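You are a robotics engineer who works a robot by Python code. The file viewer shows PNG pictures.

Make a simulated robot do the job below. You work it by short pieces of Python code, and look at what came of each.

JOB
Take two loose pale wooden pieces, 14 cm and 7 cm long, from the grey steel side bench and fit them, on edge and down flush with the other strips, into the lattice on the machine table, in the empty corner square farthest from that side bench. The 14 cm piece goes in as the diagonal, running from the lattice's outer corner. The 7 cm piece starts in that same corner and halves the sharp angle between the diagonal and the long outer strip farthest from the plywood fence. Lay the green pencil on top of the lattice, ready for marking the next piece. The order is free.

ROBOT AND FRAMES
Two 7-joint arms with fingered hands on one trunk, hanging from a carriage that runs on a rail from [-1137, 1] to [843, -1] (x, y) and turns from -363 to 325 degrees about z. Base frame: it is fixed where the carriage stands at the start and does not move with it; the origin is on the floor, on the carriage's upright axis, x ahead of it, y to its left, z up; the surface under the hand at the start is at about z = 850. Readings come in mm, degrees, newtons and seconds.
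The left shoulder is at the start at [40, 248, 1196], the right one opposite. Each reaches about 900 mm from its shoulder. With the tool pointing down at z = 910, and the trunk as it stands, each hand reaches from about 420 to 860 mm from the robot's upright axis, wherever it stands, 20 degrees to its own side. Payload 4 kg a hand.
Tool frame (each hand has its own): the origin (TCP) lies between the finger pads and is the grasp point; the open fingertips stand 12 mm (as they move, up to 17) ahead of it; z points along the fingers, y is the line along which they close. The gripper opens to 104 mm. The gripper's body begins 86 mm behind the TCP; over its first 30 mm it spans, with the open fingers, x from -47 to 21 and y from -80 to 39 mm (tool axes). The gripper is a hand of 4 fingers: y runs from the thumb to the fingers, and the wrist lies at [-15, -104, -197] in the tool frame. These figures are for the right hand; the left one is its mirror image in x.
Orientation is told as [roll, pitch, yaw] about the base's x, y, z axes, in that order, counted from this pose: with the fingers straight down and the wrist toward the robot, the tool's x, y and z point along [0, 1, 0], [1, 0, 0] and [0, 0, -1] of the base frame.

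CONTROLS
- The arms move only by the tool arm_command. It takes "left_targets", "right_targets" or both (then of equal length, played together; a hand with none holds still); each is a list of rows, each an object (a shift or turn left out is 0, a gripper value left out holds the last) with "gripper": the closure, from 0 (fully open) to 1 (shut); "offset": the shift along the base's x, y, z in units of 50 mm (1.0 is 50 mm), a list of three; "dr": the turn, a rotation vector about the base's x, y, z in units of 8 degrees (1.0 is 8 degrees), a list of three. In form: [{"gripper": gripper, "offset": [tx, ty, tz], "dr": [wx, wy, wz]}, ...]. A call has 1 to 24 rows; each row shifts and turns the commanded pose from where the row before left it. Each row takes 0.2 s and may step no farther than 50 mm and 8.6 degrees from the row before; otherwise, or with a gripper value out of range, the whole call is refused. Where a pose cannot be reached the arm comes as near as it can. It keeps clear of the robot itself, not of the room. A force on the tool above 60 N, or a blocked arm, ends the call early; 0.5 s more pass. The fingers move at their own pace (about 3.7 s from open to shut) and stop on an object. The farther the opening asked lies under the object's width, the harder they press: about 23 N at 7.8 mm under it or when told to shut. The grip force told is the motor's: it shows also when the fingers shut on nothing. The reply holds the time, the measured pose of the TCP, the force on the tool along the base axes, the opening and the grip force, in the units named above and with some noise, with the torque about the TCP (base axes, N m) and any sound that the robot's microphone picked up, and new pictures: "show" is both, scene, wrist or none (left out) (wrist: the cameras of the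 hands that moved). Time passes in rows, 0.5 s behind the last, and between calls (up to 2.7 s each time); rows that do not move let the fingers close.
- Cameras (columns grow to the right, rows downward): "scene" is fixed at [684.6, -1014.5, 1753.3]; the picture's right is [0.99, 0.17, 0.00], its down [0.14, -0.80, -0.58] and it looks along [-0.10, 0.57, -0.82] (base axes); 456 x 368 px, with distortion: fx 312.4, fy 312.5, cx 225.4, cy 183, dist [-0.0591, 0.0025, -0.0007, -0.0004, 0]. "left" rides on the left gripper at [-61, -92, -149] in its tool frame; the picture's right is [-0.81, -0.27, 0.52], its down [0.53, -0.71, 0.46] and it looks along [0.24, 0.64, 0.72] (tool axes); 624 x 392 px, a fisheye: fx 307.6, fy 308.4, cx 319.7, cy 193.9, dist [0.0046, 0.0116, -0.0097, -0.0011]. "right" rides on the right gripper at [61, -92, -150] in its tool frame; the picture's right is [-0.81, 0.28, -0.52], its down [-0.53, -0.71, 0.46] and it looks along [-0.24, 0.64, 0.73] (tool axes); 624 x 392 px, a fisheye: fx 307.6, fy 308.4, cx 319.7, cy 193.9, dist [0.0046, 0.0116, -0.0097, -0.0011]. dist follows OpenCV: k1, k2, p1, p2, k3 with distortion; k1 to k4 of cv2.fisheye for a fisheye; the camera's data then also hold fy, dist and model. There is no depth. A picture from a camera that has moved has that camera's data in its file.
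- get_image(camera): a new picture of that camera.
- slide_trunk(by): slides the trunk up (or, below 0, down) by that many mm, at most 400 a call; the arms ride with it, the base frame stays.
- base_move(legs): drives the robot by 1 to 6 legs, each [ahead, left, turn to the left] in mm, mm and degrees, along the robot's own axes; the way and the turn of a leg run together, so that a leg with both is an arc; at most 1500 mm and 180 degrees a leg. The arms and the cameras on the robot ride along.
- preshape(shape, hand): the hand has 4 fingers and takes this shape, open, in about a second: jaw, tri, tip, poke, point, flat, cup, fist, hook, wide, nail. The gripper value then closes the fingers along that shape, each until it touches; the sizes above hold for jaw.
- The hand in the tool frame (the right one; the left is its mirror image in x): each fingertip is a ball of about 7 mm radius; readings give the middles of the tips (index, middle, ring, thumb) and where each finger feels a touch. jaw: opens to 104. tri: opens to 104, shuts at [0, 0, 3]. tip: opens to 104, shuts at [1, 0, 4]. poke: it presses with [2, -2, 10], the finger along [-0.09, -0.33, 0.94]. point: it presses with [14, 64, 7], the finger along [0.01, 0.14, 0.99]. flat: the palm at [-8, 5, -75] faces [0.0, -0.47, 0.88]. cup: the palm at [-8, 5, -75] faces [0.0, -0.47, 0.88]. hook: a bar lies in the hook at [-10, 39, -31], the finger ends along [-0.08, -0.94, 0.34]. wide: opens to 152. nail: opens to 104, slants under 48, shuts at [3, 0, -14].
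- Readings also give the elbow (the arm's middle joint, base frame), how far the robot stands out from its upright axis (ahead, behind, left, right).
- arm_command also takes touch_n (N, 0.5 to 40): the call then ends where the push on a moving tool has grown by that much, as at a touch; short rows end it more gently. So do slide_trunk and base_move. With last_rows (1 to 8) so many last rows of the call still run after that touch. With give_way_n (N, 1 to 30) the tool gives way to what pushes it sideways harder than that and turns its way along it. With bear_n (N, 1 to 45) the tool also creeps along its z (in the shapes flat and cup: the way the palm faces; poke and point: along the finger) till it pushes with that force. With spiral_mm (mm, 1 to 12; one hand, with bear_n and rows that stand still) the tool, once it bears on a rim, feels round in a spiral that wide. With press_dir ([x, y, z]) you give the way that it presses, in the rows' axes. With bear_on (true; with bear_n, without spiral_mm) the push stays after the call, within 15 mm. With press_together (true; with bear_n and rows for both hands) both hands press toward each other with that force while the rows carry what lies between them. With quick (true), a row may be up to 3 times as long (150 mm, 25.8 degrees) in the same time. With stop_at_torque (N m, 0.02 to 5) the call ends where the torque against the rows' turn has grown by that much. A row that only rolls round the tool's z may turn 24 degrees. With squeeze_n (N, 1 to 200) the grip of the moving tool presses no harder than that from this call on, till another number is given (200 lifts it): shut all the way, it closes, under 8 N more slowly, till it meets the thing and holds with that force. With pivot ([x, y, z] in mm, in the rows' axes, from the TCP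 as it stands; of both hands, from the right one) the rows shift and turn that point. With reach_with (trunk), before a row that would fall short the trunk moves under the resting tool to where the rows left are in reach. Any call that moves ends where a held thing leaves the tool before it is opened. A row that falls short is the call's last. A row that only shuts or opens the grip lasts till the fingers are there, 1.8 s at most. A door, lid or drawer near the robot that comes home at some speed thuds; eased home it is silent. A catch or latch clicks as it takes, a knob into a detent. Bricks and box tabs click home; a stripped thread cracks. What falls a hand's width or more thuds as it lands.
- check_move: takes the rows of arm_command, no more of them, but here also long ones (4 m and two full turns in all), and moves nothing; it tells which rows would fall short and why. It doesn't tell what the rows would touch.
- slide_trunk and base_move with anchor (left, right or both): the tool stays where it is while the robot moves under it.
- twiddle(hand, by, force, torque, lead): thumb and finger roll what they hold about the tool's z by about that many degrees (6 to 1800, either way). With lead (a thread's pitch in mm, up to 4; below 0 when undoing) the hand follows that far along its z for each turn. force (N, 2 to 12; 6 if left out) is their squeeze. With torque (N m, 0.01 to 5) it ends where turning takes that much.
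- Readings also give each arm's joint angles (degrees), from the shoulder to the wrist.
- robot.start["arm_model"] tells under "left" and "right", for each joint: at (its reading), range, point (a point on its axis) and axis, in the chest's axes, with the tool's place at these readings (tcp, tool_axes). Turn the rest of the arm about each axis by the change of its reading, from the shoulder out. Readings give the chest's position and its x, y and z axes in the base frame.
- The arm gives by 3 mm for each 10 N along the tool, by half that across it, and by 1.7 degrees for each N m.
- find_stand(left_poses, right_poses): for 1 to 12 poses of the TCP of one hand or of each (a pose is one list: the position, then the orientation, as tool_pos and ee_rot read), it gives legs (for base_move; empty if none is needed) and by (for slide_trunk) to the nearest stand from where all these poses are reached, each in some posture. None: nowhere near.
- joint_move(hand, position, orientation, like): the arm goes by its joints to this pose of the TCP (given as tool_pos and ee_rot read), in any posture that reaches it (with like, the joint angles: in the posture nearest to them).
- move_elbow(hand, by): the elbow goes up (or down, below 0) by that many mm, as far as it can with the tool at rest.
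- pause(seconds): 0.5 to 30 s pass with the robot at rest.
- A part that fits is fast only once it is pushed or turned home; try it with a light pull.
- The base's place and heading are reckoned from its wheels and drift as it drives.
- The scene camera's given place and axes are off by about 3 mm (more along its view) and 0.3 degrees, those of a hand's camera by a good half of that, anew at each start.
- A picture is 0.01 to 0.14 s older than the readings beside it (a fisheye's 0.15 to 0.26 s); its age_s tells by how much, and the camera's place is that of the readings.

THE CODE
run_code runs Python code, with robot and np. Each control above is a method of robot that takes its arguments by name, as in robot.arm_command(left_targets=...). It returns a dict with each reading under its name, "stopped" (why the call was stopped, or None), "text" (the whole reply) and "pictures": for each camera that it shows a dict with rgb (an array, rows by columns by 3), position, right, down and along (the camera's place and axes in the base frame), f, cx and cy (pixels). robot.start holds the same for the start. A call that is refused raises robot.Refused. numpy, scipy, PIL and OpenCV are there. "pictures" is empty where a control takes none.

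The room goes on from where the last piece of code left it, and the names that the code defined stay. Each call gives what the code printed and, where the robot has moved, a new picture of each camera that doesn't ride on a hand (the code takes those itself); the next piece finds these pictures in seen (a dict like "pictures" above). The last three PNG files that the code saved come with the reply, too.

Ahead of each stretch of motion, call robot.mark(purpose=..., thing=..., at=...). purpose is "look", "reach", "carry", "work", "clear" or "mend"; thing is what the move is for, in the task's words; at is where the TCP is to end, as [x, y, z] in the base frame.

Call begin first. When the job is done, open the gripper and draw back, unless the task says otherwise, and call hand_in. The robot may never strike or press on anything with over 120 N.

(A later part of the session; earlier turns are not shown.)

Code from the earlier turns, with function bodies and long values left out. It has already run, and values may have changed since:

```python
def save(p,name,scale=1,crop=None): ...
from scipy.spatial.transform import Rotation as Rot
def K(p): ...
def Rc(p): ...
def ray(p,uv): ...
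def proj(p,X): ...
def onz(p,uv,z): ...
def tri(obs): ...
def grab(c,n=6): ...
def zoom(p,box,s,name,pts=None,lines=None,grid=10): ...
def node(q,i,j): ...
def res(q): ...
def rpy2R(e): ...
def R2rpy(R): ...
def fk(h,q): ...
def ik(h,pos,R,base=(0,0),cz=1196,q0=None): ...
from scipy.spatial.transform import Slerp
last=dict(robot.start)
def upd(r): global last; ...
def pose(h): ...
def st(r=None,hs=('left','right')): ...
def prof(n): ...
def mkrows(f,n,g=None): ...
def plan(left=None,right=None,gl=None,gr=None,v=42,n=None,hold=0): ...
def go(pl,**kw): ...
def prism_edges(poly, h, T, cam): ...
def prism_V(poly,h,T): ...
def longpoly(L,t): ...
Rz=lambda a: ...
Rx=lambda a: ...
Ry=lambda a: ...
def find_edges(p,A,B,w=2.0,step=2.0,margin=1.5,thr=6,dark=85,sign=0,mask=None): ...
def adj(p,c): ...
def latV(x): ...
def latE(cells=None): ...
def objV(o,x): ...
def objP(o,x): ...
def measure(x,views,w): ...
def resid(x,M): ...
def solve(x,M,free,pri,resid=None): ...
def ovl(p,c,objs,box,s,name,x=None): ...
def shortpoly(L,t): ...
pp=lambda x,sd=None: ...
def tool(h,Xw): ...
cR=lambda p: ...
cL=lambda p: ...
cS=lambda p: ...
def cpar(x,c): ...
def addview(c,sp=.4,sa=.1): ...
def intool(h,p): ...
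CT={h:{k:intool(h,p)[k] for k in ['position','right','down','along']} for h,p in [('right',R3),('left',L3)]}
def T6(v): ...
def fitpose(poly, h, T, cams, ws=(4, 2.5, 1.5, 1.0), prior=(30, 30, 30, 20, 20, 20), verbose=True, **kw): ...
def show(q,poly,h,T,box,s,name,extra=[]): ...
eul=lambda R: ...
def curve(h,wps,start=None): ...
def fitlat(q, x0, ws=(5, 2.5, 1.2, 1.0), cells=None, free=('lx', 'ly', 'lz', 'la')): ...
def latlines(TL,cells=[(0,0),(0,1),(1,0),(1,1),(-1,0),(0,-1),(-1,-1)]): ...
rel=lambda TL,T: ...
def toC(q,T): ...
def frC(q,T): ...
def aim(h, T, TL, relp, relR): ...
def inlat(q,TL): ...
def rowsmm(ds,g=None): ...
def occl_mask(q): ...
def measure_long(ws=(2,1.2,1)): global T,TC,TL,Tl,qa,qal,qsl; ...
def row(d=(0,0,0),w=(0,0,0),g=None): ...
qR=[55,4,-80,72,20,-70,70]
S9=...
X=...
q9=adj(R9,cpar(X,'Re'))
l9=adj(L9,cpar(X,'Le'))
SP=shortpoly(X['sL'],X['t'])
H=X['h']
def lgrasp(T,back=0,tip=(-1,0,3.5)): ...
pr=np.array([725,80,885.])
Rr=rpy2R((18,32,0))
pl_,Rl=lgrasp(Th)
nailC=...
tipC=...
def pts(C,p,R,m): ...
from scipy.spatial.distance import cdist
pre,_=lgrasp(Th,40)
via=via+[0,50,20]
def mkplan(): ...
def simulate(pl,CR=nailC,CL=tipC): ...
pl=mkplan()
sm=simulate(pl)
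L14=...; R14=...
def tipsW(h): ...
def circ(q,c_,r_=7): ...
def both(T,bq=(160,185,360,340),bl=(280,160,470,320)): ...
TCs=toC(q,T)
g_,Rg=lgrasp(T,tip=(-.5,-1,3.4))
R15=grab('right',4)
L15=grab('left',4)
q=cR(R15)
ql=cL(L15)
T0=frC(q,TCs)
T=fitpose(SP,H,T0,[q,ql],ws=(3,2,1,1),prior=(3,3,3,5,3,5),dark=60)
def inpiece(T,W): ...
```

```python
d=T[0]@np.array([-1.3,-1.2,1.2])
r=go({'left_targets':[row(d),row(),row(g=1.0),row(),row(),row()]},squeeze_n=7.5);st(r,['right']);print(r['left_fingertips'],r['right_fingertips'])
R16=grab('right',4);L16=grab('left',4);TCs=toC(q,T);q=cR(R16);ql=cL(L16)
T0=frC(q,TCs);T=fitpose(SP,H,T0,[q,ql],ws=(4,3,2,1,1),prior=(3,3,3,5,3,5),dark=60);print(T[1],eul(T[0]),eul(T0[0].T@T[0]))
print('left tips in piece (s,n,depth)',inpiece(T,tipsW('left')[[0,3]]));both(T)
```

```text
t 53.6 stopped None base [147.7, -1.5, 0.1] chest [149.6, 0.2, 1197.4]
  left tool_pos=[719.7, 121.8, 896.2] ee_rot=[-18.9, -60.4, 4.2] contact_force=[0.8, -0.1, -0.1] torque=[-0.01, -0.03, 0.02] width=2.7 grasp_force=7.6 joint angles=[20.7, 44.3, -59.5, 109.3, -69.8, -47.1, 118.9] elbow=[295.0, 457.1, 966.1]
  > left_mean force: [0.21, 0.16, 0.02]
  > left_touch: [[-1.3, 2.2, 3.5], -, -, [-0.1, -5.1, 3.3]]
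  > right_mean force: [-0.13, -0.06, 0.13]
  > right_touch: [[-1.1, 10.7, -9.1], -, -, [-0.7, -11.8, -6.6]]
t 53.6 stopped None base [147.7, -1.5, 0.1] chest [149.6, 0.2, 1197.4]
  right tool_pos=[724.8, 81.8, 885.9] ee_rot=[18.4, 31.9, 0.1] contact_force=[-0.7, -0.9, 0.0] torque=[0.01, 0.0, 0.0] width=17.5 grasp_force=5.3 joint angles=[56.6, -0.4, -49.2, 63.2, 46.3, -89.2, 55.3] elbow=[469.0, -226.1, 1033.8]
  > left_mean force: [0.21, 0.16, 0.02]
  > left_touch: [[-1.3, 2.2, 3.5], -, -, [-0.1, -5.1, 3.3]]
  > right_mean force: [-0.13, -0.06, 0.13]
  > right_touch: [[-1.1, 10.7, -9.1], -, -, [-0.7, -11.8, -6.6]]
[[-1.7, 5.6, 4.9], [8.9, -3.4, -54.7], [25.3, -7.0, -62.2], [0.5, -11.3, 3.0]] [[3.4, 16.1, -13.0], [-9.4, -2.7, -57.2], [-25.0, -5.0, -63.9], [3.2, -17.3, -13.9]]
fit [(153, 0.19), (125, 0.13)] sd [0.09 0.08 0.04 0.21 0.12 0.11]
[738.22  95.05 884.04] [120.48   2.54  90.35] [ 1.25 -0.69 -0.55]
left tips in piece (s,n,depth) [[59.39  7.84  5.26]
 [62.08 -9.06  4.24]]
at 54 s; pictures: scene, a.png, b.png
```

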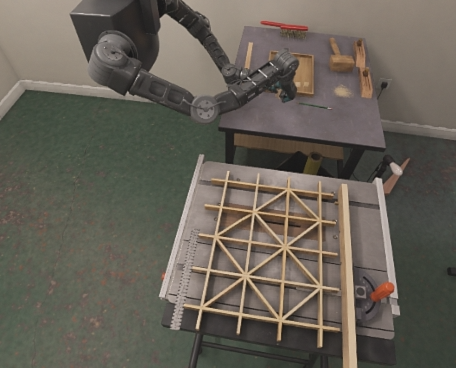

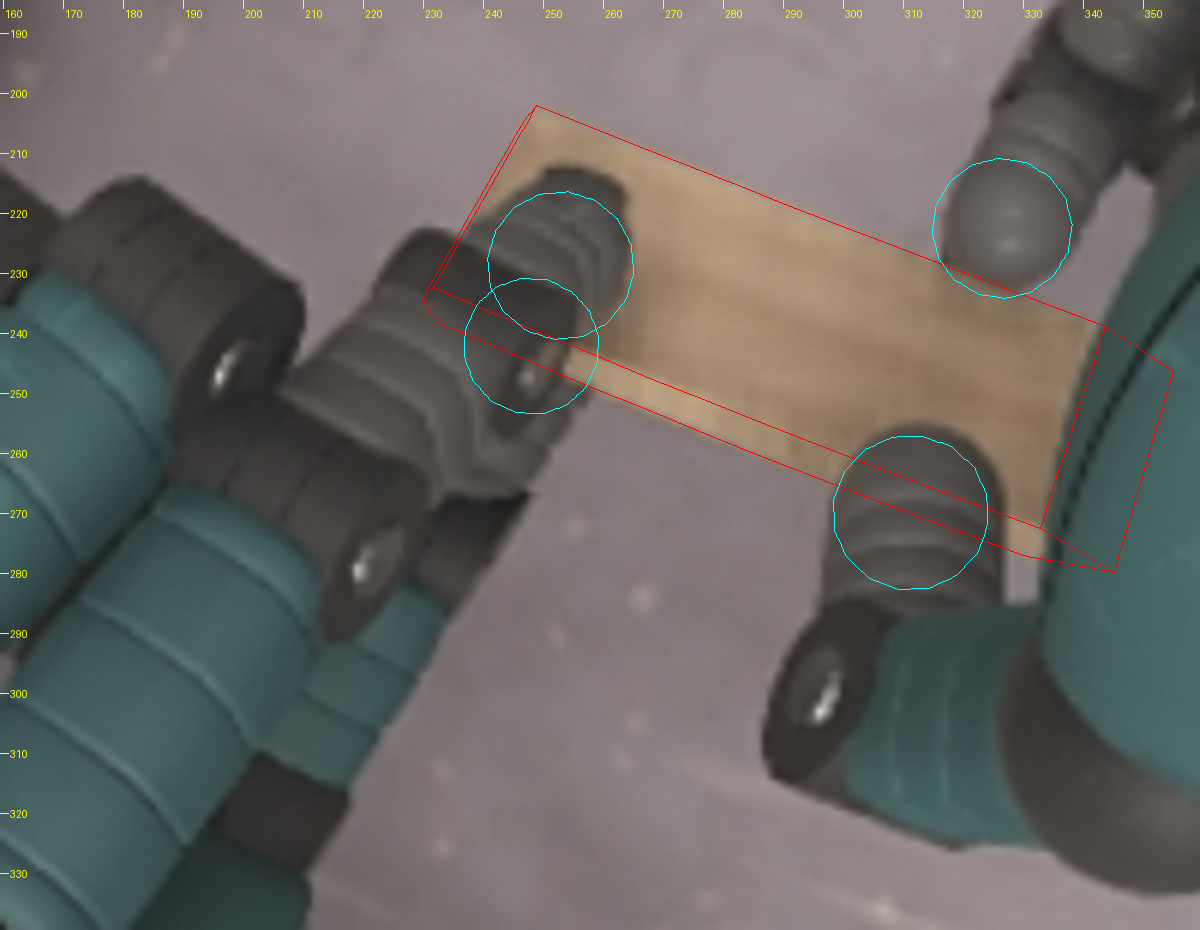

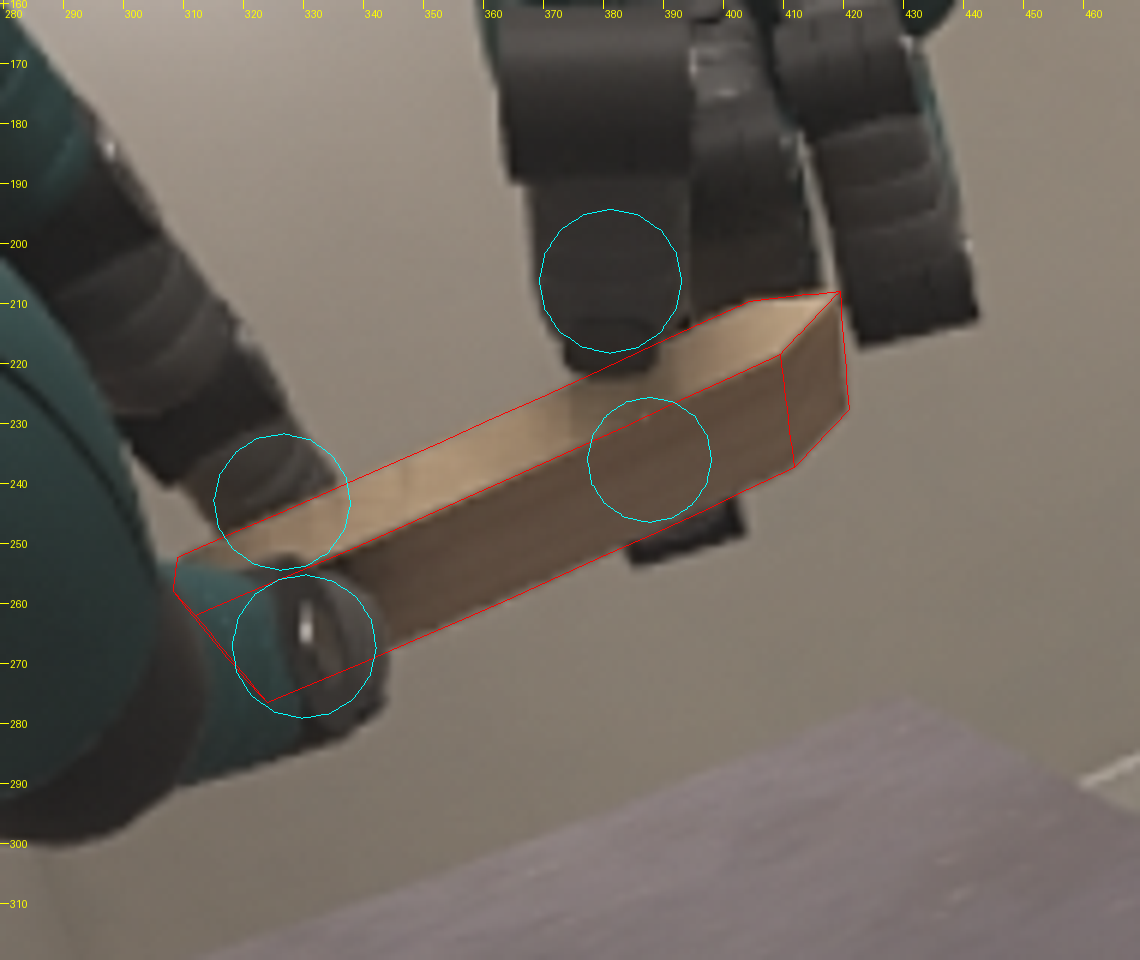

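```python
TCl=toC(ql,T);Tprev=T
robot.mark(purpose='clear',thing='7 cm wooden piece',at=[735,20,900])
r=go({'right_targets':[row(g=1-35/104),row(),row()]});st(r,['left']);print(r['left_fingertips'],r['right_fingertips'])
R17=grab('right',4);L17=grab('left',4);q=cR(R17);ql=cL(L17)
T0=frC(ql,TCl);T=fitpose(SP,H,T0,[q,ql],ws=(5,4,3,2,1,1),prior=(3,3,3,5,5,5),dark=60);print(T[1],eul(T[0]),eul(T0[0].T@T[0]))
print('left tips in piece (s,n,depth)',inpiece(T,tipsW('left')[[0,3]]));both(T)
```

```text
t 54.9 stopped None base [147.7, -1.5, 0.1] chest [149.6, 0.2, 1197.4]
  right tool_pos=[724.9, 81.7, 886.0] ee_rot=[18.4, 31.9, 0.1] contact_force=[-1.0, 0.2, 0.3] torque=[-0.02, -0.04, 0.03] width=34.9 grasp_force=0.1 joint angles=[56.6, -0.4, -49.2, 63.2, 46.3, -89.2, 55.4] elbow=[469.0, -226.1, 1033.8]
  > left_mean force: [0.26, 0.14, 0.1]
  > left_touch: [[-1.2, 2.1, 3.1], -, -, [0.2, -5.2, 3.4]]
  > right_mean force: [-0.16, -0.2, -0.01]
t 54.9 stopped None base [147.7, -1.5, 0.1] chest [149.6, 0.2, 1197.4]
  left tool_pos=[719.5, 121.9, 896.2] ee_rot=[-19.0, -60.4, 4.2] contact_force=[-0.2, 0.0, 0.0] torque=[-0.02, 0.01, 0.04] width=2.6 grasp_force=7.4 joint angles=[20.7, 44.3, -59.5, 109.4, -69.8, -47.1, 118.9] elbow=[295.0, 457.1, 966.1]
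  > left_mean force: [0.26, 0.14, 0.1]
  > left_touch: [[-1.2, 2.1, 3.1], -, -, [0.2, -5.2, 3.4]]
  > right_mean force: [-0.16, -0.2, -0.01]
[[-1.7, 5.6, 4.9], [8.0, -2.0, -59.1], [25.2, -5.2, -65.3], [0.5, -11.3, 3.0]] [[2.8, 24.5, -12.3], [-8.6, -3.4, -48.3], [-25.3, -6.7, -56.3], [2.3, -26.1, -15.0]]
fit [(163, 0.26), (117, 0.15)] sd [0.09 0.09 0.04 0.25 0.12 0.13]
[736.52  94.84 882.  ] [119.93  -2.36  87.03] [-0.58 -0.38  5.88]
left tips in piece (s,n,depth) [[60.41  8.06  5.42]
 [61.35 -9.02  4.23]]
at 55 s; pictures: scene, a.png, b.png
```

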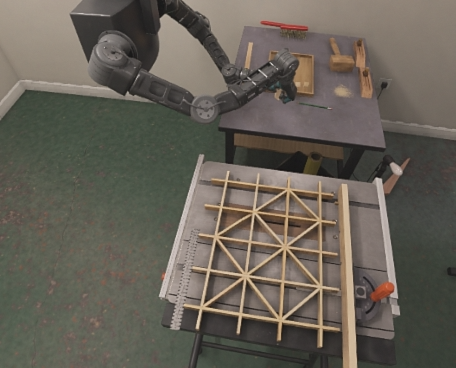

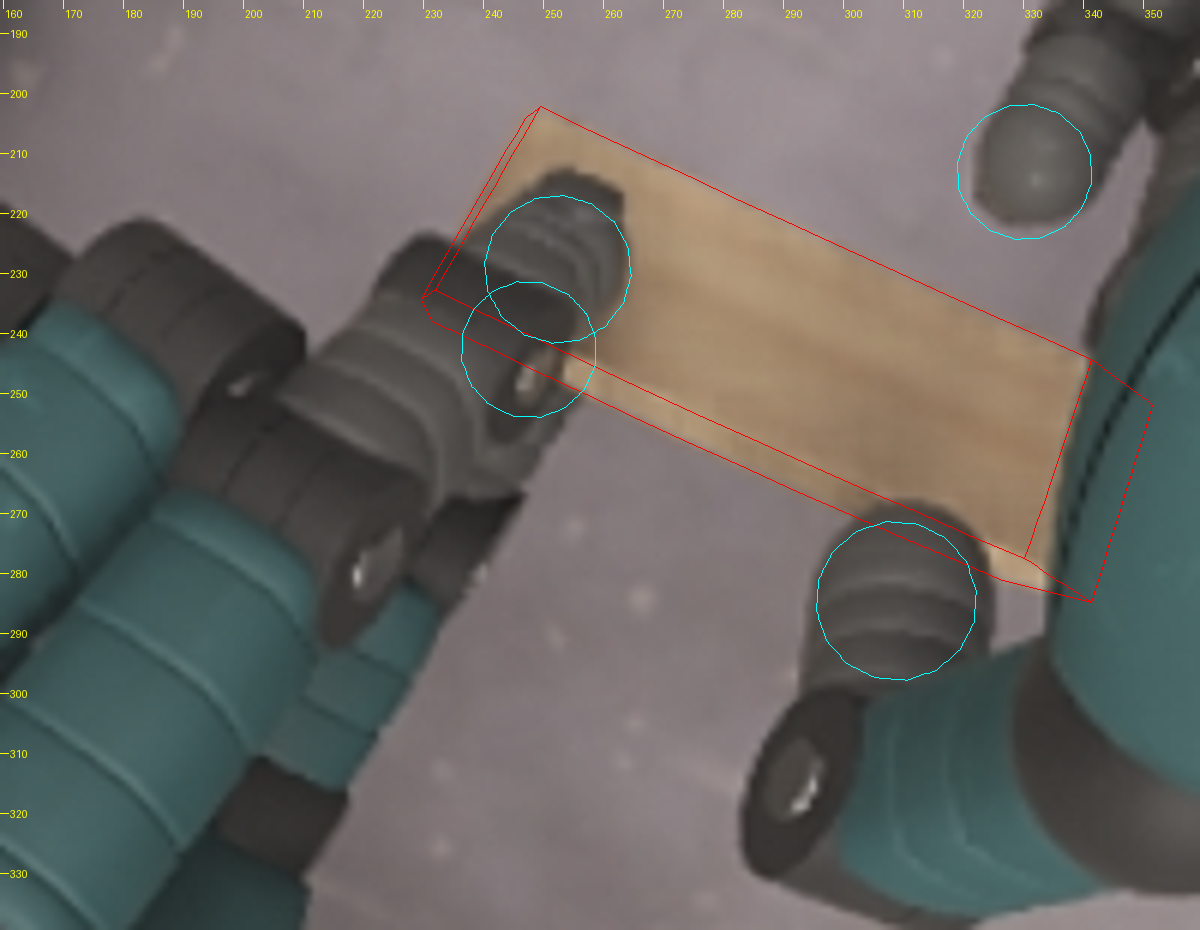

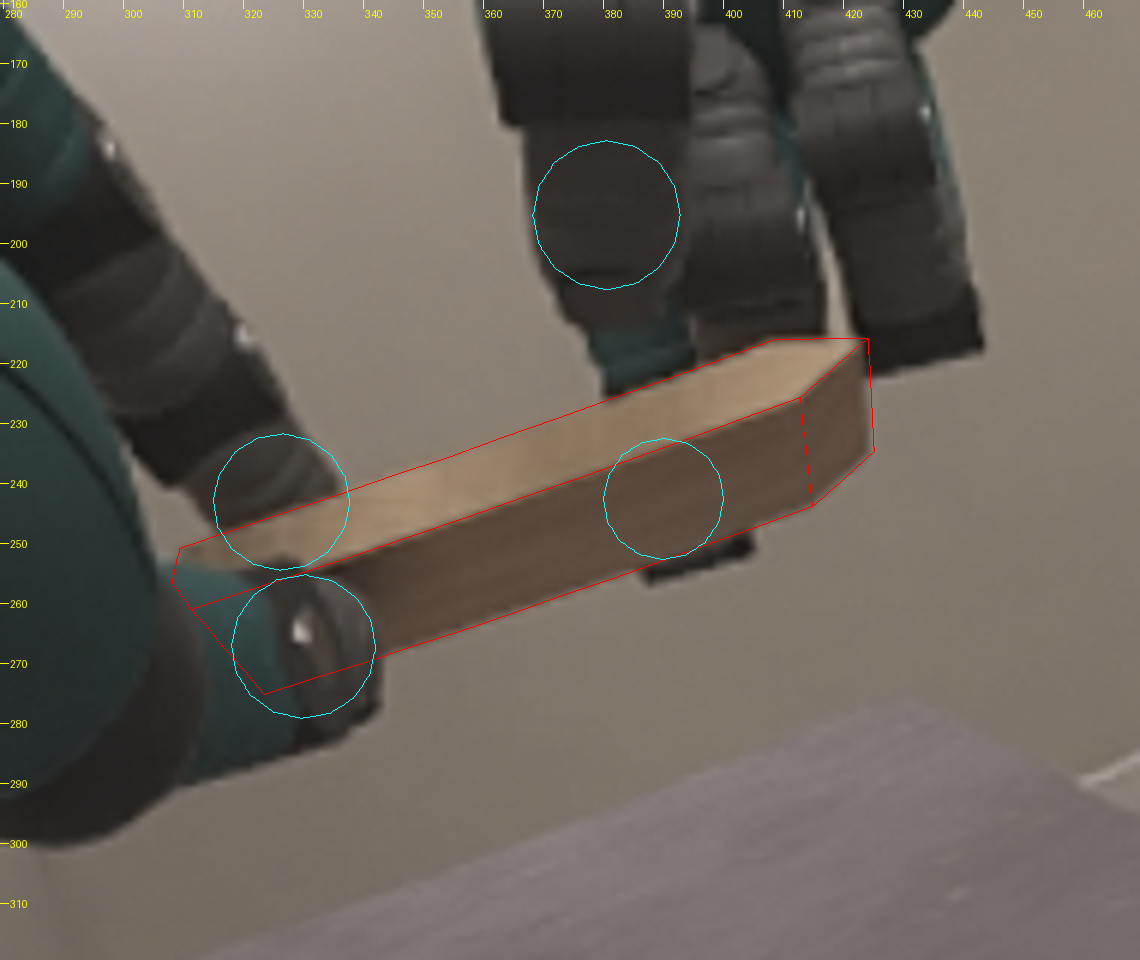

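```python
TCl=toC(ql,T);p,R=pose('left');THl=(R.T@T[0],R.T@(T[1]-p));print(eul(THl[0]),THl[1])
TLs=fitlat(cS(S9),X,ws=(2,1.2,1))
t_=X['lt']/2;Apex=np.array([t_,t_+X['t']/2*np.sqrt(2),0]);bis=np.array([np.cos(np.radians(67.5)),np.sin(np.radians(67.5)),0])
RS=rpy2R((0,0,-22.5))
def sgoal(back=0,up=0): return RS,Apex+bis*(X['sL']/2+back)+[0,0,-H+up]
Rg,pg=sgoal();Rg,pg=TLs[0]@Rg,TLs[1]+TLs[0]@pg
RLt=Rg@THl[0].T;pLt=pg-RLt@THl[1];print('left at goal',pLt,R2rpy(RLt))
for b in [(400,-95),(400,-100),(400,-105),(400,-110)]:print(b,*ik('left',pLt,RLt,b),ik('left',pLt+[0,0,100],RLt,b)[:2])
print(*ik('right',(909,195,752),rpy2R((0,0,84.6)),(400,0),q0=qR));print(*ik('right',(720,-555,878),rpy2R((0,0,0)),(400,0)))
HD=-103;rel_=Rz(-HD)@(pLt-[400,0,0]);pc=rel_+[150,0,100];Rcar=Rz(-HD)@RLt;print(pc,R2rpy(Rcar))
a_=T[0][:,0]
def mkplan():
    b=plan(left=[(p+a_*50,R),(pc,Rcar)],n=22,hold=2)
    a=plan(right=[((675,120,860),(0,5,60))],n=13,hold=2,gr=1-19/104)
    a['right_targets']=[row()]*9+a['right_targets'];return {**a,**b}
pl=mkplan();print(max(np.linalg.norm(w['dr'])*8 for w in pl['left_targets'][:22]),simulate(pl));print(robot.check_move(**pl)['text'])
```

```text
[ 1.81 13.85  5.76] [-20.17  -4.94  28.15]
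lat fit 332 0.1 sd [0.19 0.34 0.97 0.11 0.12 0.06] -> [ 587.71 -821.04  883.2 ] [-0.   -0.07  0.51]
left at goal [ 616.69 -755.2   882.12] [-13.94  -0.49 -16.4 ]
(400, -95) [ 71.  23. -76.  55.  33. -88. 117.] 0.0 [ 715. -366. 1104.] [ 533. -666. 1069.] (array([ 88.,  26., -92.,  61.,  51., -91., 118.]), 0.0)
(400, -100) [ 45.   7. -10.  64. -25. -93.  88.] 0.0 [ 625. -335.  990.] [ 533. -666. 1069.] (array([  52.,    0.,   -1.,   69.,  -36., -100.,   76.]), 0.0)
(400, -105) [ 40.   5.   2.  71. -34. -93.  81.] 0.0 [ 596. -333.  968.] [ 533. -666. 1069.] (array([ 48.,  -1.,  10.,  76., -44., -99.,  70.]), 0.0)
(400, -110) [ 36.   3.  12.  78. -39. -92.  76.] 0.0 [ 570. -334.  953.] [ 533. -666. 1069.] (array([ 90.,  54., -94.,  82.,  52., -96., 126.]), 0.0)
[ 57.  -5. -79.  53.  76. -49. -36.] 0.0 [ 711. -189. 1024.] [914.  90. 949.]
[ 17. 125. -68. 121.  39.   2.  64.] 0.0 [ 403. -531. 1354.] [ 615. -570. 1075.]
[837.1  381.02 982.12] [-13.94  -0.49  86.6 ]
5.464050555446279 [(33, 'th', 'idx'), (56, 'th', 'idx'), (82, 'th', 'th'), (98, 'th', 'th'), (113, 'th', 'th'), (125, 'th', 'cam'), (122, 'th', 'cam'), (119, 'th', 'cam'), (119, 'th', 'cam'), (113, 'cam', 'cam'), (88, 'cam', 'cam'), (64, 'cam', 'cam'), (52, 'cam', 'cam'), (54, 'cam', 'cam'), (73, 'cam', 'cam'), (85, 'cam', 'wr'), (100, 'cam', 'wr'), (125, 'cam', 'wr'), (147, 'wr', 'wr'), (164, 'wr', 'wr'), (179, 'wr', 'wr'), (185, 'wr', 'wr'), (185, 'wr', 'wr'), (185, 'wr', 'wr')]
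every row is in reach
left fingertips at the last pose, as now bent (base frame): [[841.0, 386.0, 978.0], [816.0, 379.0, 1037.0], [797.0, 377.0, 1039.0], [838.0, 369.0, 978.0]]
right fingertips at the last pose, as now bent (base frame): [[687.0, 143.0, 870.0], [683.0, 115.0, 908.0], [696.0, 105.0, 916.0], [661.0, 99.0, 877.0]]
at 55 s; pictures: scene
```

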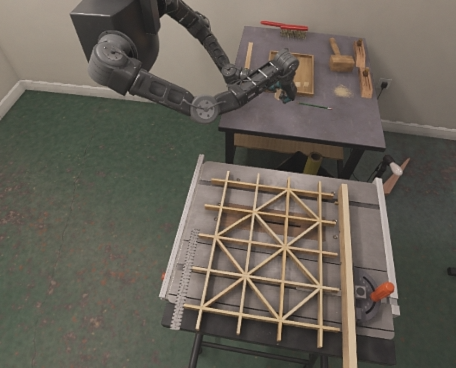

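```python
HD=-98;rel_=Rz(-HD)@(pLt-[400,0,0]);pc=rel_+[150,0,90];Rcar=Rz(-HD)@RLt;print(pc)
Rmid=Slerp([0,1],Rot.from_matrix([R,Rcar]))(.2).as_matrix()
def mkplan():
    b=plan(left=[(p+a_*45,R),((745,275,920),Rmid),(pc,Rcar)],n=22,hold=2)
    a=plan(right=[((675,120,860),(0,5,60))],n=12,hold=2,gr=1-19/104)
    a['right_targets']=[row()]*10+a['right_targets'];return {**a,**b}
pl=mkplan();sm=simulate(pl);print([s[0] for s in sm]);ck=robot.check_move(**pl)['text'];print(ck)
if min(s[0] for s in sm[2:])>55 and 'every row is in reach' in ck:
    robot.mark(purpose='carry',thing='7 cm wooden piece',at=pc.round(0).tolist())
    r=go(pl);R18=grab('right',4);L18=grab('left',4);q=cR(R18);ql=cL(L18)
    T0=frC(ql,TCl);show(ql,SP,H,T0,(280,160,470,320),6,'a.png');save(R18,'r.png',2)
```

```text
[867.69 319.68 972.12]
[33, 56, 85, 113, 141, 146, 139, 131, 122, 102, 78, 50, 29, 26, 47, 49, 67, 96, 110, 128, 144, 150, 150, 150]
every row is in reach
left fingertips at the last pose, as now bent (base frame): [[872.0, 324.0, 968.0], [846.0, 320.0, 1027.0], [828.0, 319.0, 1029.0], [867.0, 308.0, 968.0]]
right fingertips at the last pose, as now bent (base frame): [[686.0, 142.0, 870.0], [683.0, 115.0, 908.0], [696.0, 105.0, 916.0], [661.0, 99.0, 877.0]]
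at 55 s; pictures: scene
```

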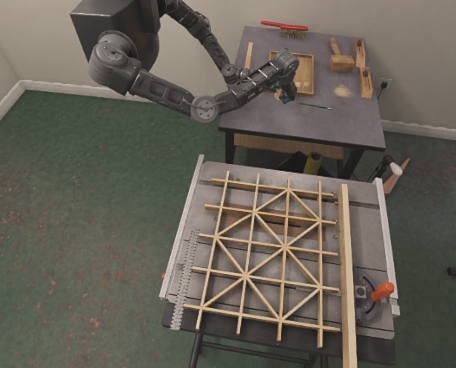

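```python
HD=-104;rel_=Rz(-HD)@(pLt-[400,0,0]);pc=rel_+[150,0,90];Rcar=Rz(-HD)@RLt;print(pc)
Rmid=Slerp([0,1],Rot.from_matrix([R,Rcar]))(.2).as_matrix()
def mkplan():
    b=plan(left=[(p+a_*45,R),((740,300,920),Rmid),(pc,Rcar)],n=22,hold=2)
    a=plan(right=[((680,95,855),(0,5,60))],n=12,hold=2,gr=1-19/104)
    a['right_targets']=[row()]*10+a['right_targets'];return {**a,**b}
pl=mkplan();sm=simulate(pl);print([s[0] for s in sm]);ck=robot.check_move(**pl)['text'];print(ck)
if min(s[0] for s in sm[2:])>55 and 'every row is in reach' in ck:
    robot.mark(purpose='carry',thing='7 cm wooden piece',at=pc.round(0).tolist())
    r=go(pl);R18=grab('right',4);L18=grab('left',4);q=cR(R18);ql=cL(L18)
    T0=frC(ql,TCl);show(ql,SP,H,T0,(280,160,470,320),6,'a.png');save(R18,'r.png',2)
```

```text
[830.34 392.95 972.12]
[33, 58, 89, 119, 150, 162, 161, 158, 152, 136, 119, 100, 86, 85, 99, 114, 127, 149, 176, 189, 201, 206, 206, 206]
every row is in reach
left fingertips at the last pose, as now bent (base frame): [[834.0, 398.0, 968.0], [809.0, 390.0, 1027.0], [791.0, 388.0, 1029.0], [831.0, 381.0, 968.0]]
right fingertips at the last pose, as now bent (base frame): [[691.0, 117.0, 865.0], [688.0, 89.0, 903.0], [700.0, 79.0, 911.0], [666.0, 73.0, 872.0]]
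t 59.8 stopped None base [147.7, -1.5, 0.1] chest [149.7, 0.0, 1195.5]
  right tool_pos=[680.1, 93.1, 856.4] ee_rot=[-0.1, 5.3, 59.8] contact_force=[0.1, 0.5, 0.5] torque=[0.02, 0.03, 0.0] width=19.9 grasp_force=0.0 joint angles=[52.1, 10.0, -62.1, 83.9, 49.5, -70.3, 0.2] elbow=[454.6, -277.6, 1008.9]
  left tool_pos=[831.0, 390.3, 971.7] ee_rot=[-13.9, -0.3, 87.6] contact_force=[0.4, -0.1, -0.2] torque=[0.02, 0.04, 0.01] width=2.1 grasp_force=7.7 joint angles=[56.5, 29.9, -36.6, 73.5, 8.5, -107.1, 100.5] elbow=[446.8, 395.3, 1053.6]
  > left_mean force: [-0.07, -0.46, -0.19]
  > left_touch: [[-0.2, 1.8, 4.1], -, -, [0.3, -4.9, 3.3]]
  > right_mean force: [0.15, -0.13, -0.14]
at 60 s; pictures: scene, a.png, r.png
```

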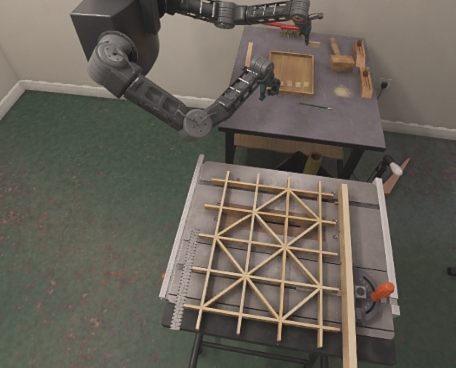

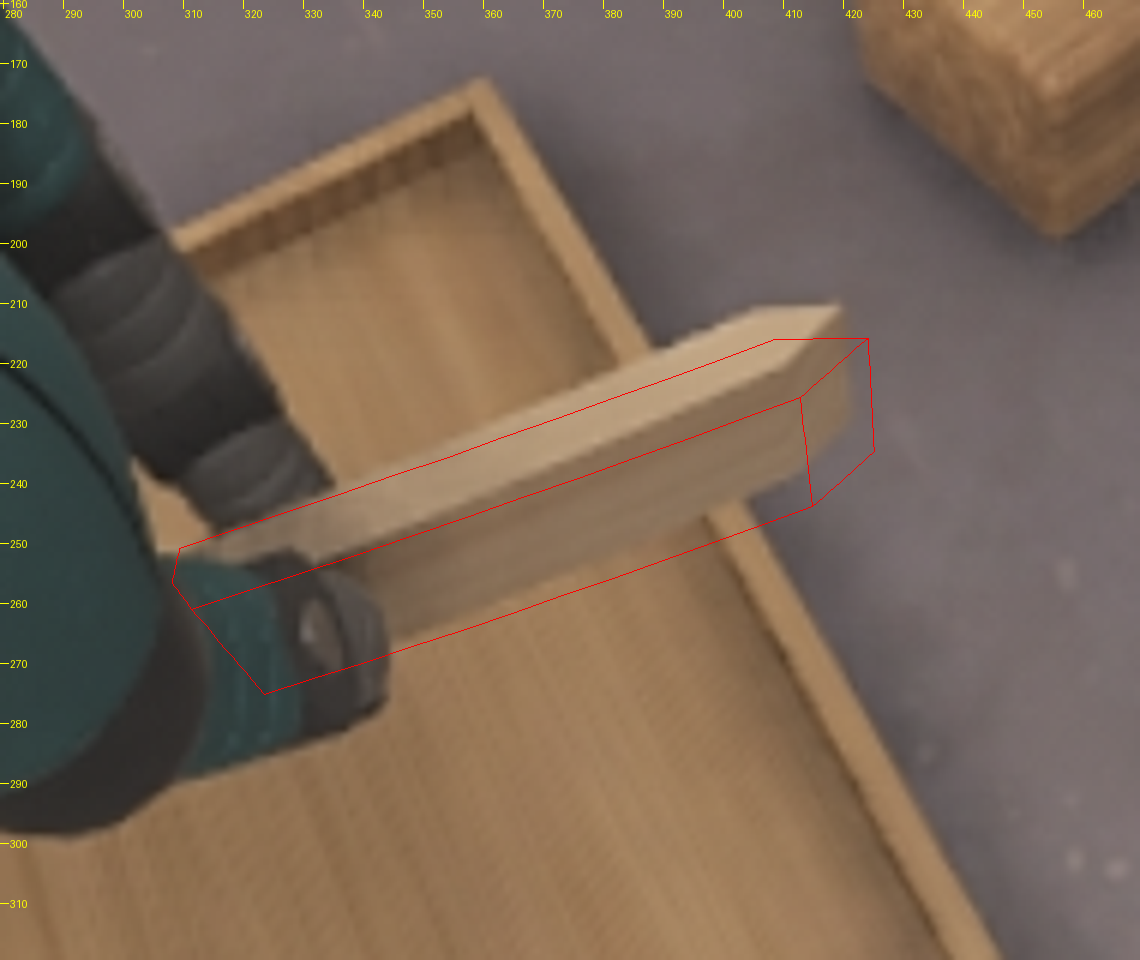

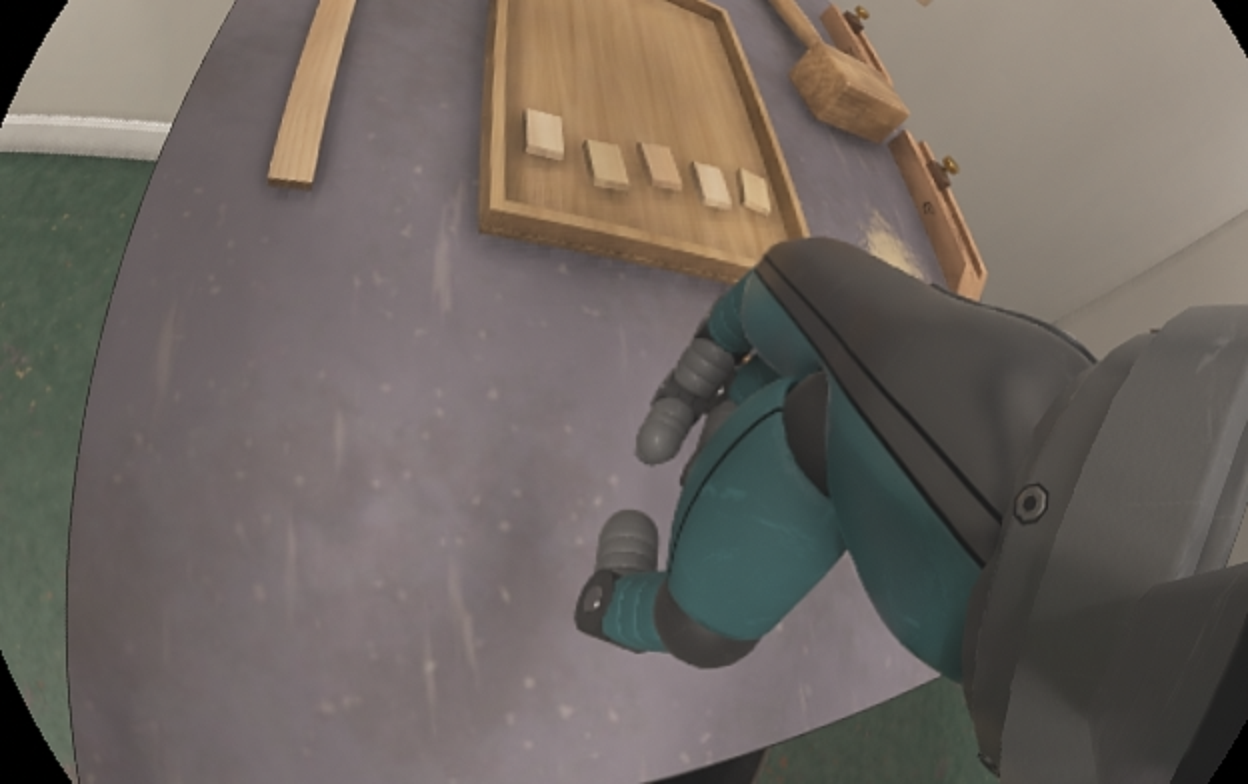

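```python
T=fitpose(SP,H,(T0[0]@Rz(-4.5),T0[1]+T0[0]@[0,2,0]),[ql],ws=(4,3,2,1,1),prior=(1,1,1,3,5,5),dark=60);print(eul(T0[0].T@T[0]),inpiece(T,tipsW('left')[[0,3]]));TCl=toC(ql,T)
print('tray corner',*tri([(q9,(213.5,36)),(l9,(399.5,238)),(cR(R14),(222.5,36))]))
print('tray corner2',*tri([(q9,(30,201)),(l9,(486,352)),(cR(R14),(132,227))]))
robot.mark(purpose='reach',thing='green pencil',at=[909,195,753])
r=upd(robot.base_move(legs=[[250,0,0]]));st(r)
R19=grab('right',4);L19=grab('left',4);save(R19,'r.png',2);show(cL(L19),SP,H,frC(cL(L19),TCl),(280,160,470,320),5,'a.png')
```

```text
fit [(196, 0.12)] sd [0.19 0.35 0.7  0.24 0.75 0.43]
[-0.51  0.49 -4.33] [[61.28  8.83  6.72]
 [61.28 -7.57  5.68]]
tray corner [902.19 260.65 780.66] [[-0.5, 0.6], [-1.2, -1.5], [-0.6, 2.1]]
tray corner2 [668.06 262.17 775.82] [[-2.1, 4.5], [-2.9, -2.2], [0.1, 1.9]]
t 62.0 stopped None base [391.1, 0.8, 0.2] chest [394.3, -1.6, 1194.4]
  left tool_pos=[1076.1, 391.1, 971.5] ee_rot=[-13.7, -0.3, 87.6] contact_force=[0.9, 0.1, -0.2] torque=[-0.02, -0.01, 0.01] width=2.1 grasp_force=7.3 joint angles=[56.3, 30.1, -36.6, 73.8, 8.5, -107.1, 100.5] elbow=[689.6, 395.6, 1054.8]
  right tool_pos=[924.7, 93.6, 854.8] ee_rot=[-0.3, 5.3, 60.0] contact_force=[0.9, -0.1, 1.8] torque=[0.04, -0.03, -0.02] width=19.9 grasp_force=0.0 joint angles=[52.1, 10.0, -62.2, 83.8, 49.5, -70.3, 0.2] elbow=[698.5, -279.5, 1007.0]
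  > left_touch: [[-1.2, 2.2, 4.0], -, -, [0.4, -4.8, 3.1]]
at 62 s; pictures: scene, r.png, a.png
```

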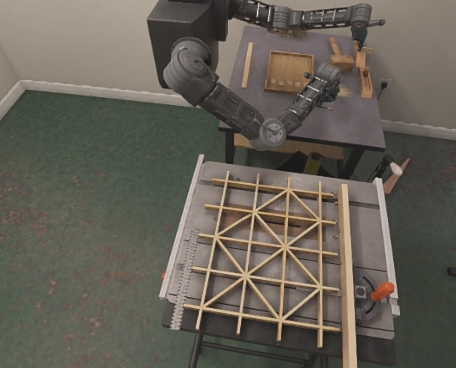

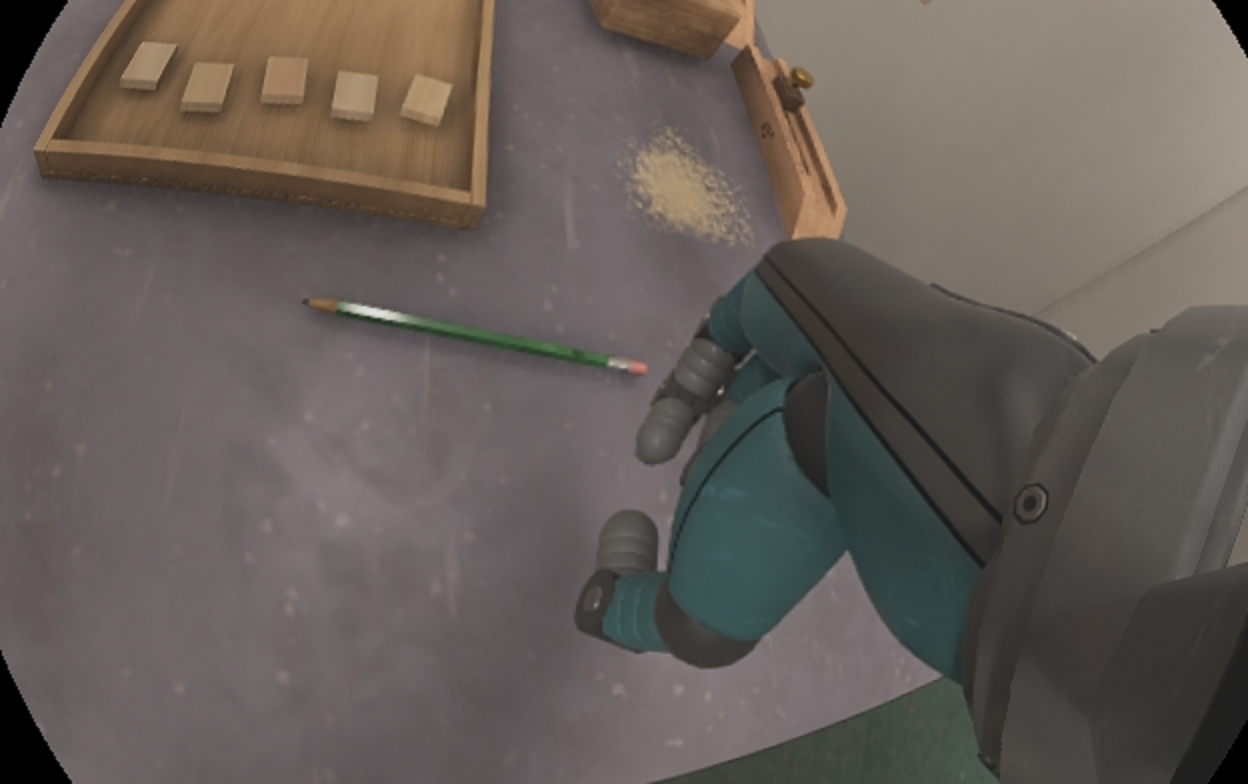

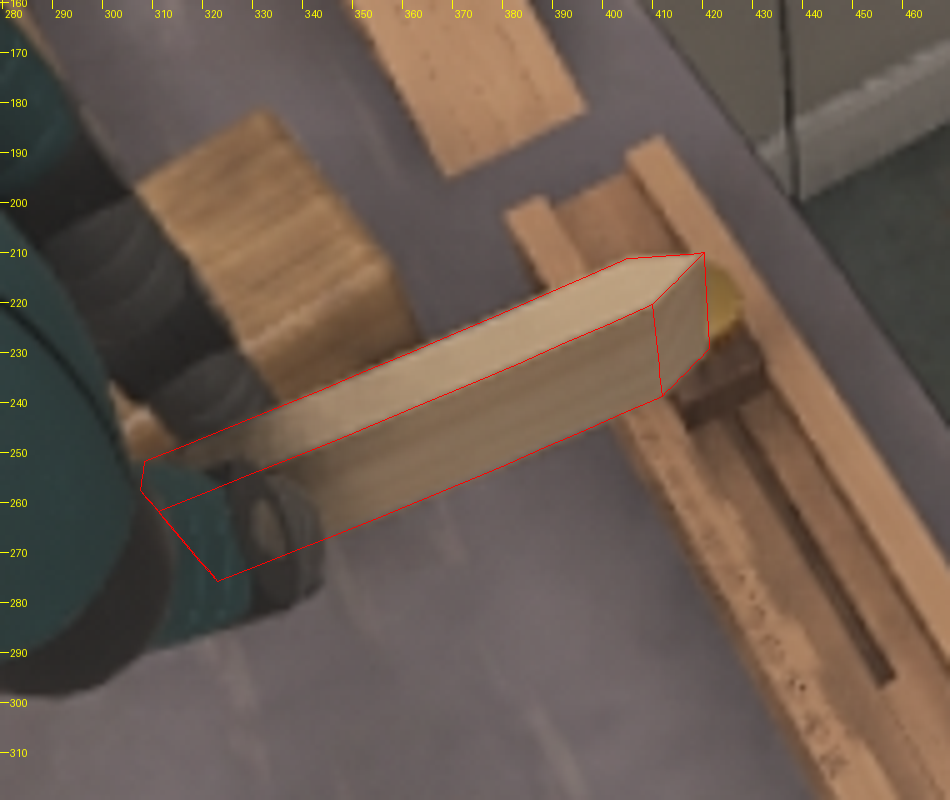

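```python
q=cR(R19);print(onz(q,[(151,150),(323.3,184.3)],763.3),onz(q,[(237.5,113.5)],759.5),onz(q,[(242.3,103)],781))
pl=plan(right=[((911,194.5,800),(0,0,84.6))],v=28,hold=2);print(robot.check_move(**pl)['text'])
r=go(pl);print(r['right_fingertips']);R20=grab('right',4);q=cR(R20)
zoom(q,(120,110,440,350),4,'a.png',lines=[((819.6,203.5,763.3),(992.5,187.2,763.3))],grid=20)
```

```text
[[821.16 202.95 763.3 ]
 [998.67 187.88 763.3 ]] [905.44 262.81 759.5 ] [904.01 260.   781.  ]
every row is in reach
right fingertips at the last pose, as now bent (base frame): [[908.0, 211.0, 814.0], [918.0, 189.0, 847.0], [934.0, 185.0, 855.0], [906.0, 177.0, 816.0]]
t 64.0 stopped None base [391.5, 0.8, 0.2] chest [394.3, -1.7, 1194.1]
  right tool_pos=[910.2, 192.7, 800.3] ee_rot=[0.1, 0.2, 84.4] contact_force=[-0.3, -0.3, 0.2] torque=[0.01, 0.01, -0.01] width=19.9 grasp_force=0.1 joint angles=[56.6, -4.2, -71.5, 58.8, 70.0, -56.2, -32.4] elbow=[708.9, -195.4, 1026.2]
  > left_mean force: [0.5, 0.11, -0.12]
  > left_touch: [[-2.1, 3.9, 4.5], -, -, [-1.6, -3.7, 3.2]]
  > right_mean force: [-0.18, 0.13, -0.26]
[[2.9, 16.6, -14.1], [-9.5, -4.2, -47.7], [-25.5, -7.5, -55.1], [1.6, -17.7, -15.5]]
at 64 s; pictures: scene, a.png
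```

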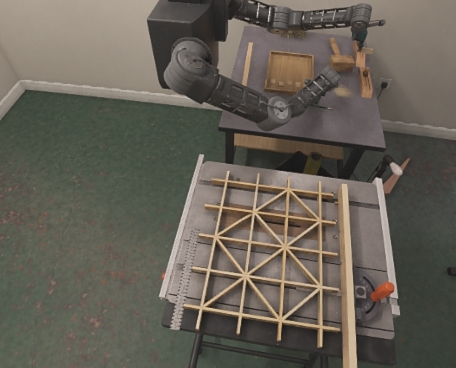

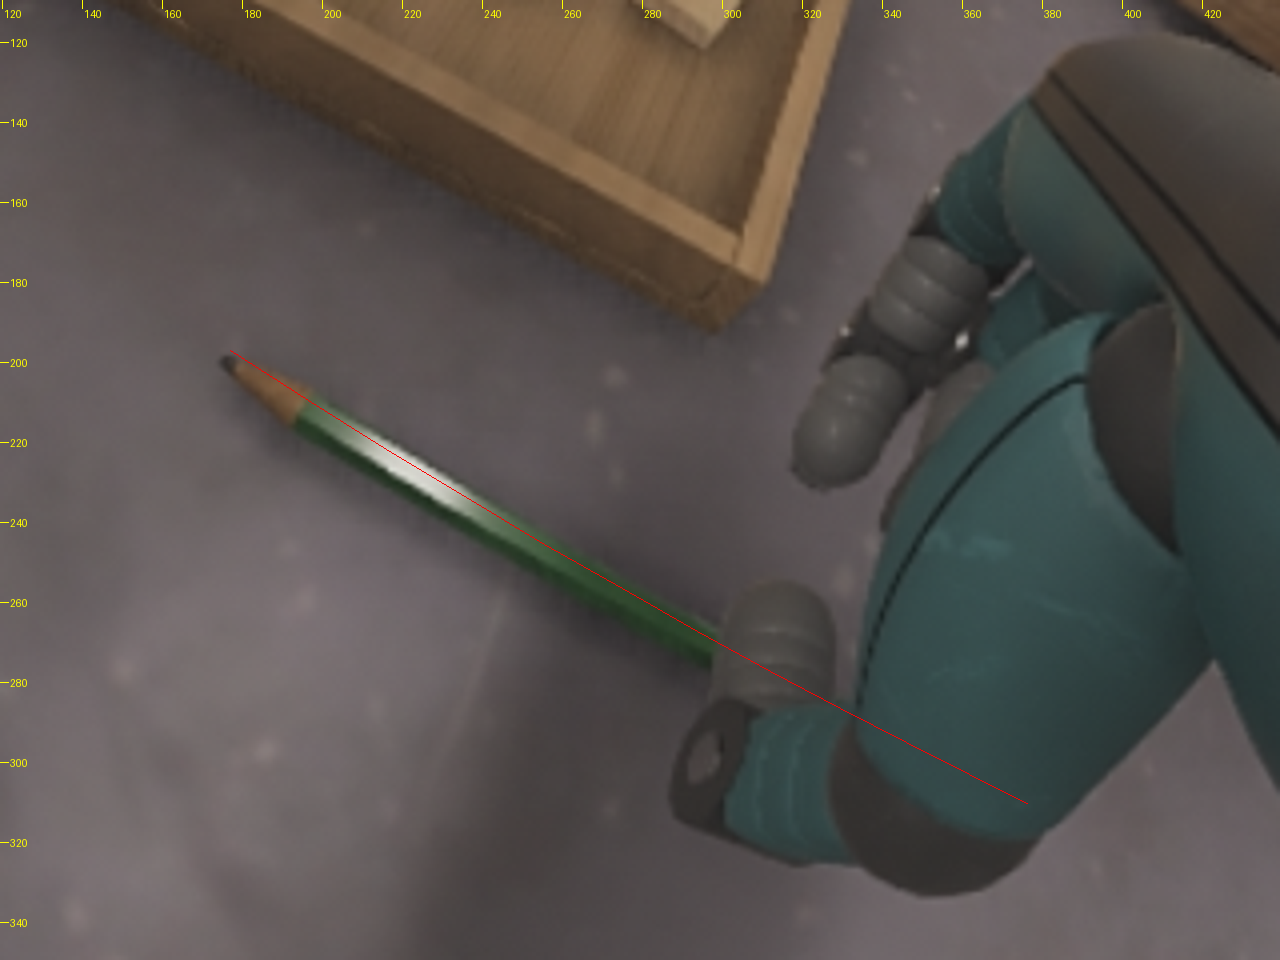

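```python
pp_=onz(q,[(174.3,198.5),(195,212.3),(296,270.3)],763.2);print(pp_)
d=pp_[2]-pp_[0];d/=np.linalg.norm(d);print(np.degrees(np.arctan2(d[1],d[0])));mid=pp_[0]+d*90;print(mid)
yaw=90+np.degrees(np.arctan2(d[1],d[0]));Rp=rpy2R((0,0,yaw));tp=mid-Rp@[2,-.5,0];print(tp)
r=go(plan(right=[((tp[0],tp[1],780),Rp),((tp[0],tp[1],756),None)],v=16,hold=1))
q=cR(grab('right',3));zoom(q,(160,130,400,340),5,'a.png',lines=[(pp_[0],pp_[0]+175*d)]+circ(q,tipsW('right')[0])+circ(q,tipsW('right')[3]),grid=10);print(tool('right',mid))
```

```text
[[818.4  201.59 763.2 ]
 [835.24 199.7  763.2 ]
 [916.03 193.15 763.2 ]]
-4.939037182042308
[908.06 193.84 763.2 ]
[910.1  194.17 763.2 ]
t 65.4 stopped None base [391.5, 0.8, 0.2] chest [392.4, -0.8, 1194.7]
  right tool_pos=[911.4, 196.0, 755.7] ee_rot=[0.3, -0.2, 84.8] contact_force=[-1.0, -0.1, -0.8] torque=[0.01, 0.0, 0.02] width=19.9 grasp_force=0.1 joint angles=[59.1, -5.8, -82.2, 50.9, 81.5, -47.1, -37.7] elbow=[711.0, -186.1, 1035.0]
  > left_touch: [[-0.9, 1.9, 3.8], -, -, [-0.5, -5.1, 2.6]]
[ 3.17 -2.43 -7.49]
at 65 s; pictures: scene, a.png
```

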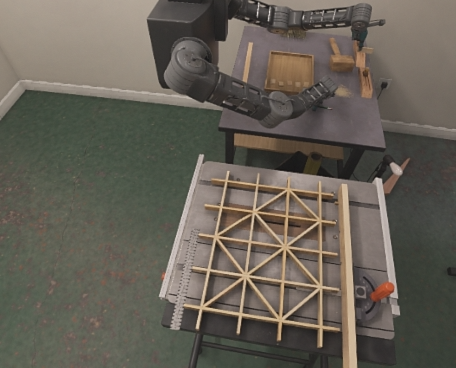

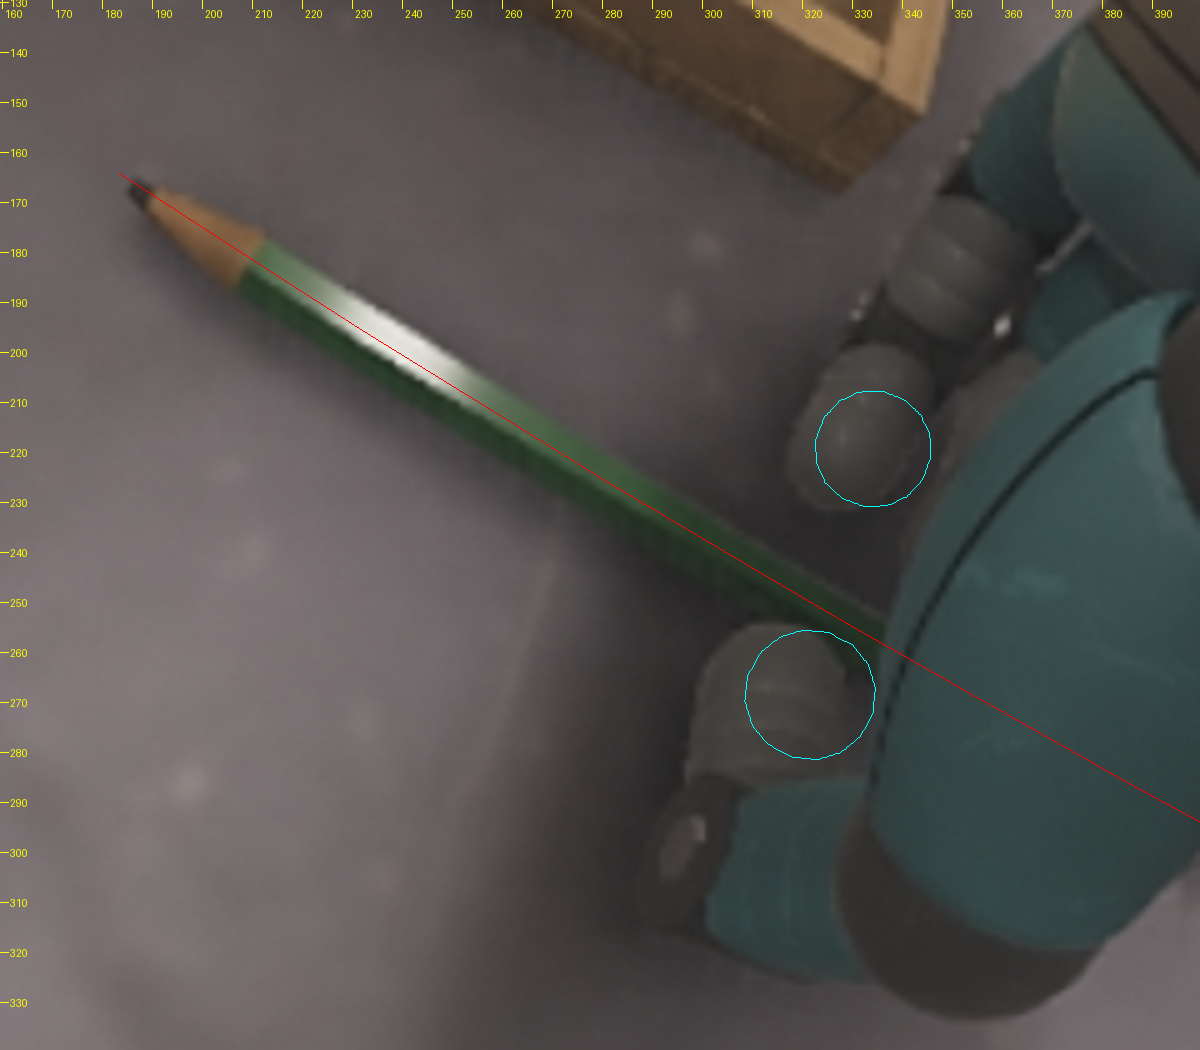

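```python
P_=grab('right',1);print(intool('right',P_)['position'],CT['right']['position'],P_['age_s'])
def tcp_from(h,P_):
    R=Rc(P_).T@Rc(CT[h]);return P_['position']-R@CT[h]['position'],R
t,R=tcp_from('right',P_);print(t,R2rpy(R),(mid-t)@R)
print(tcp_from('right',R20)[0])
```

```text
[  63.36  -92.94 -147.6 ] [  61.08  -92.69 -149.59] 0.197
[909.25 196.36 754.02] [ 0.26 -0.37 84.78] [ 1.   -2.56 -9.19]
[909.23 193.06 800.31]
at 65 s; pictures: none, as the robot has not moved
```

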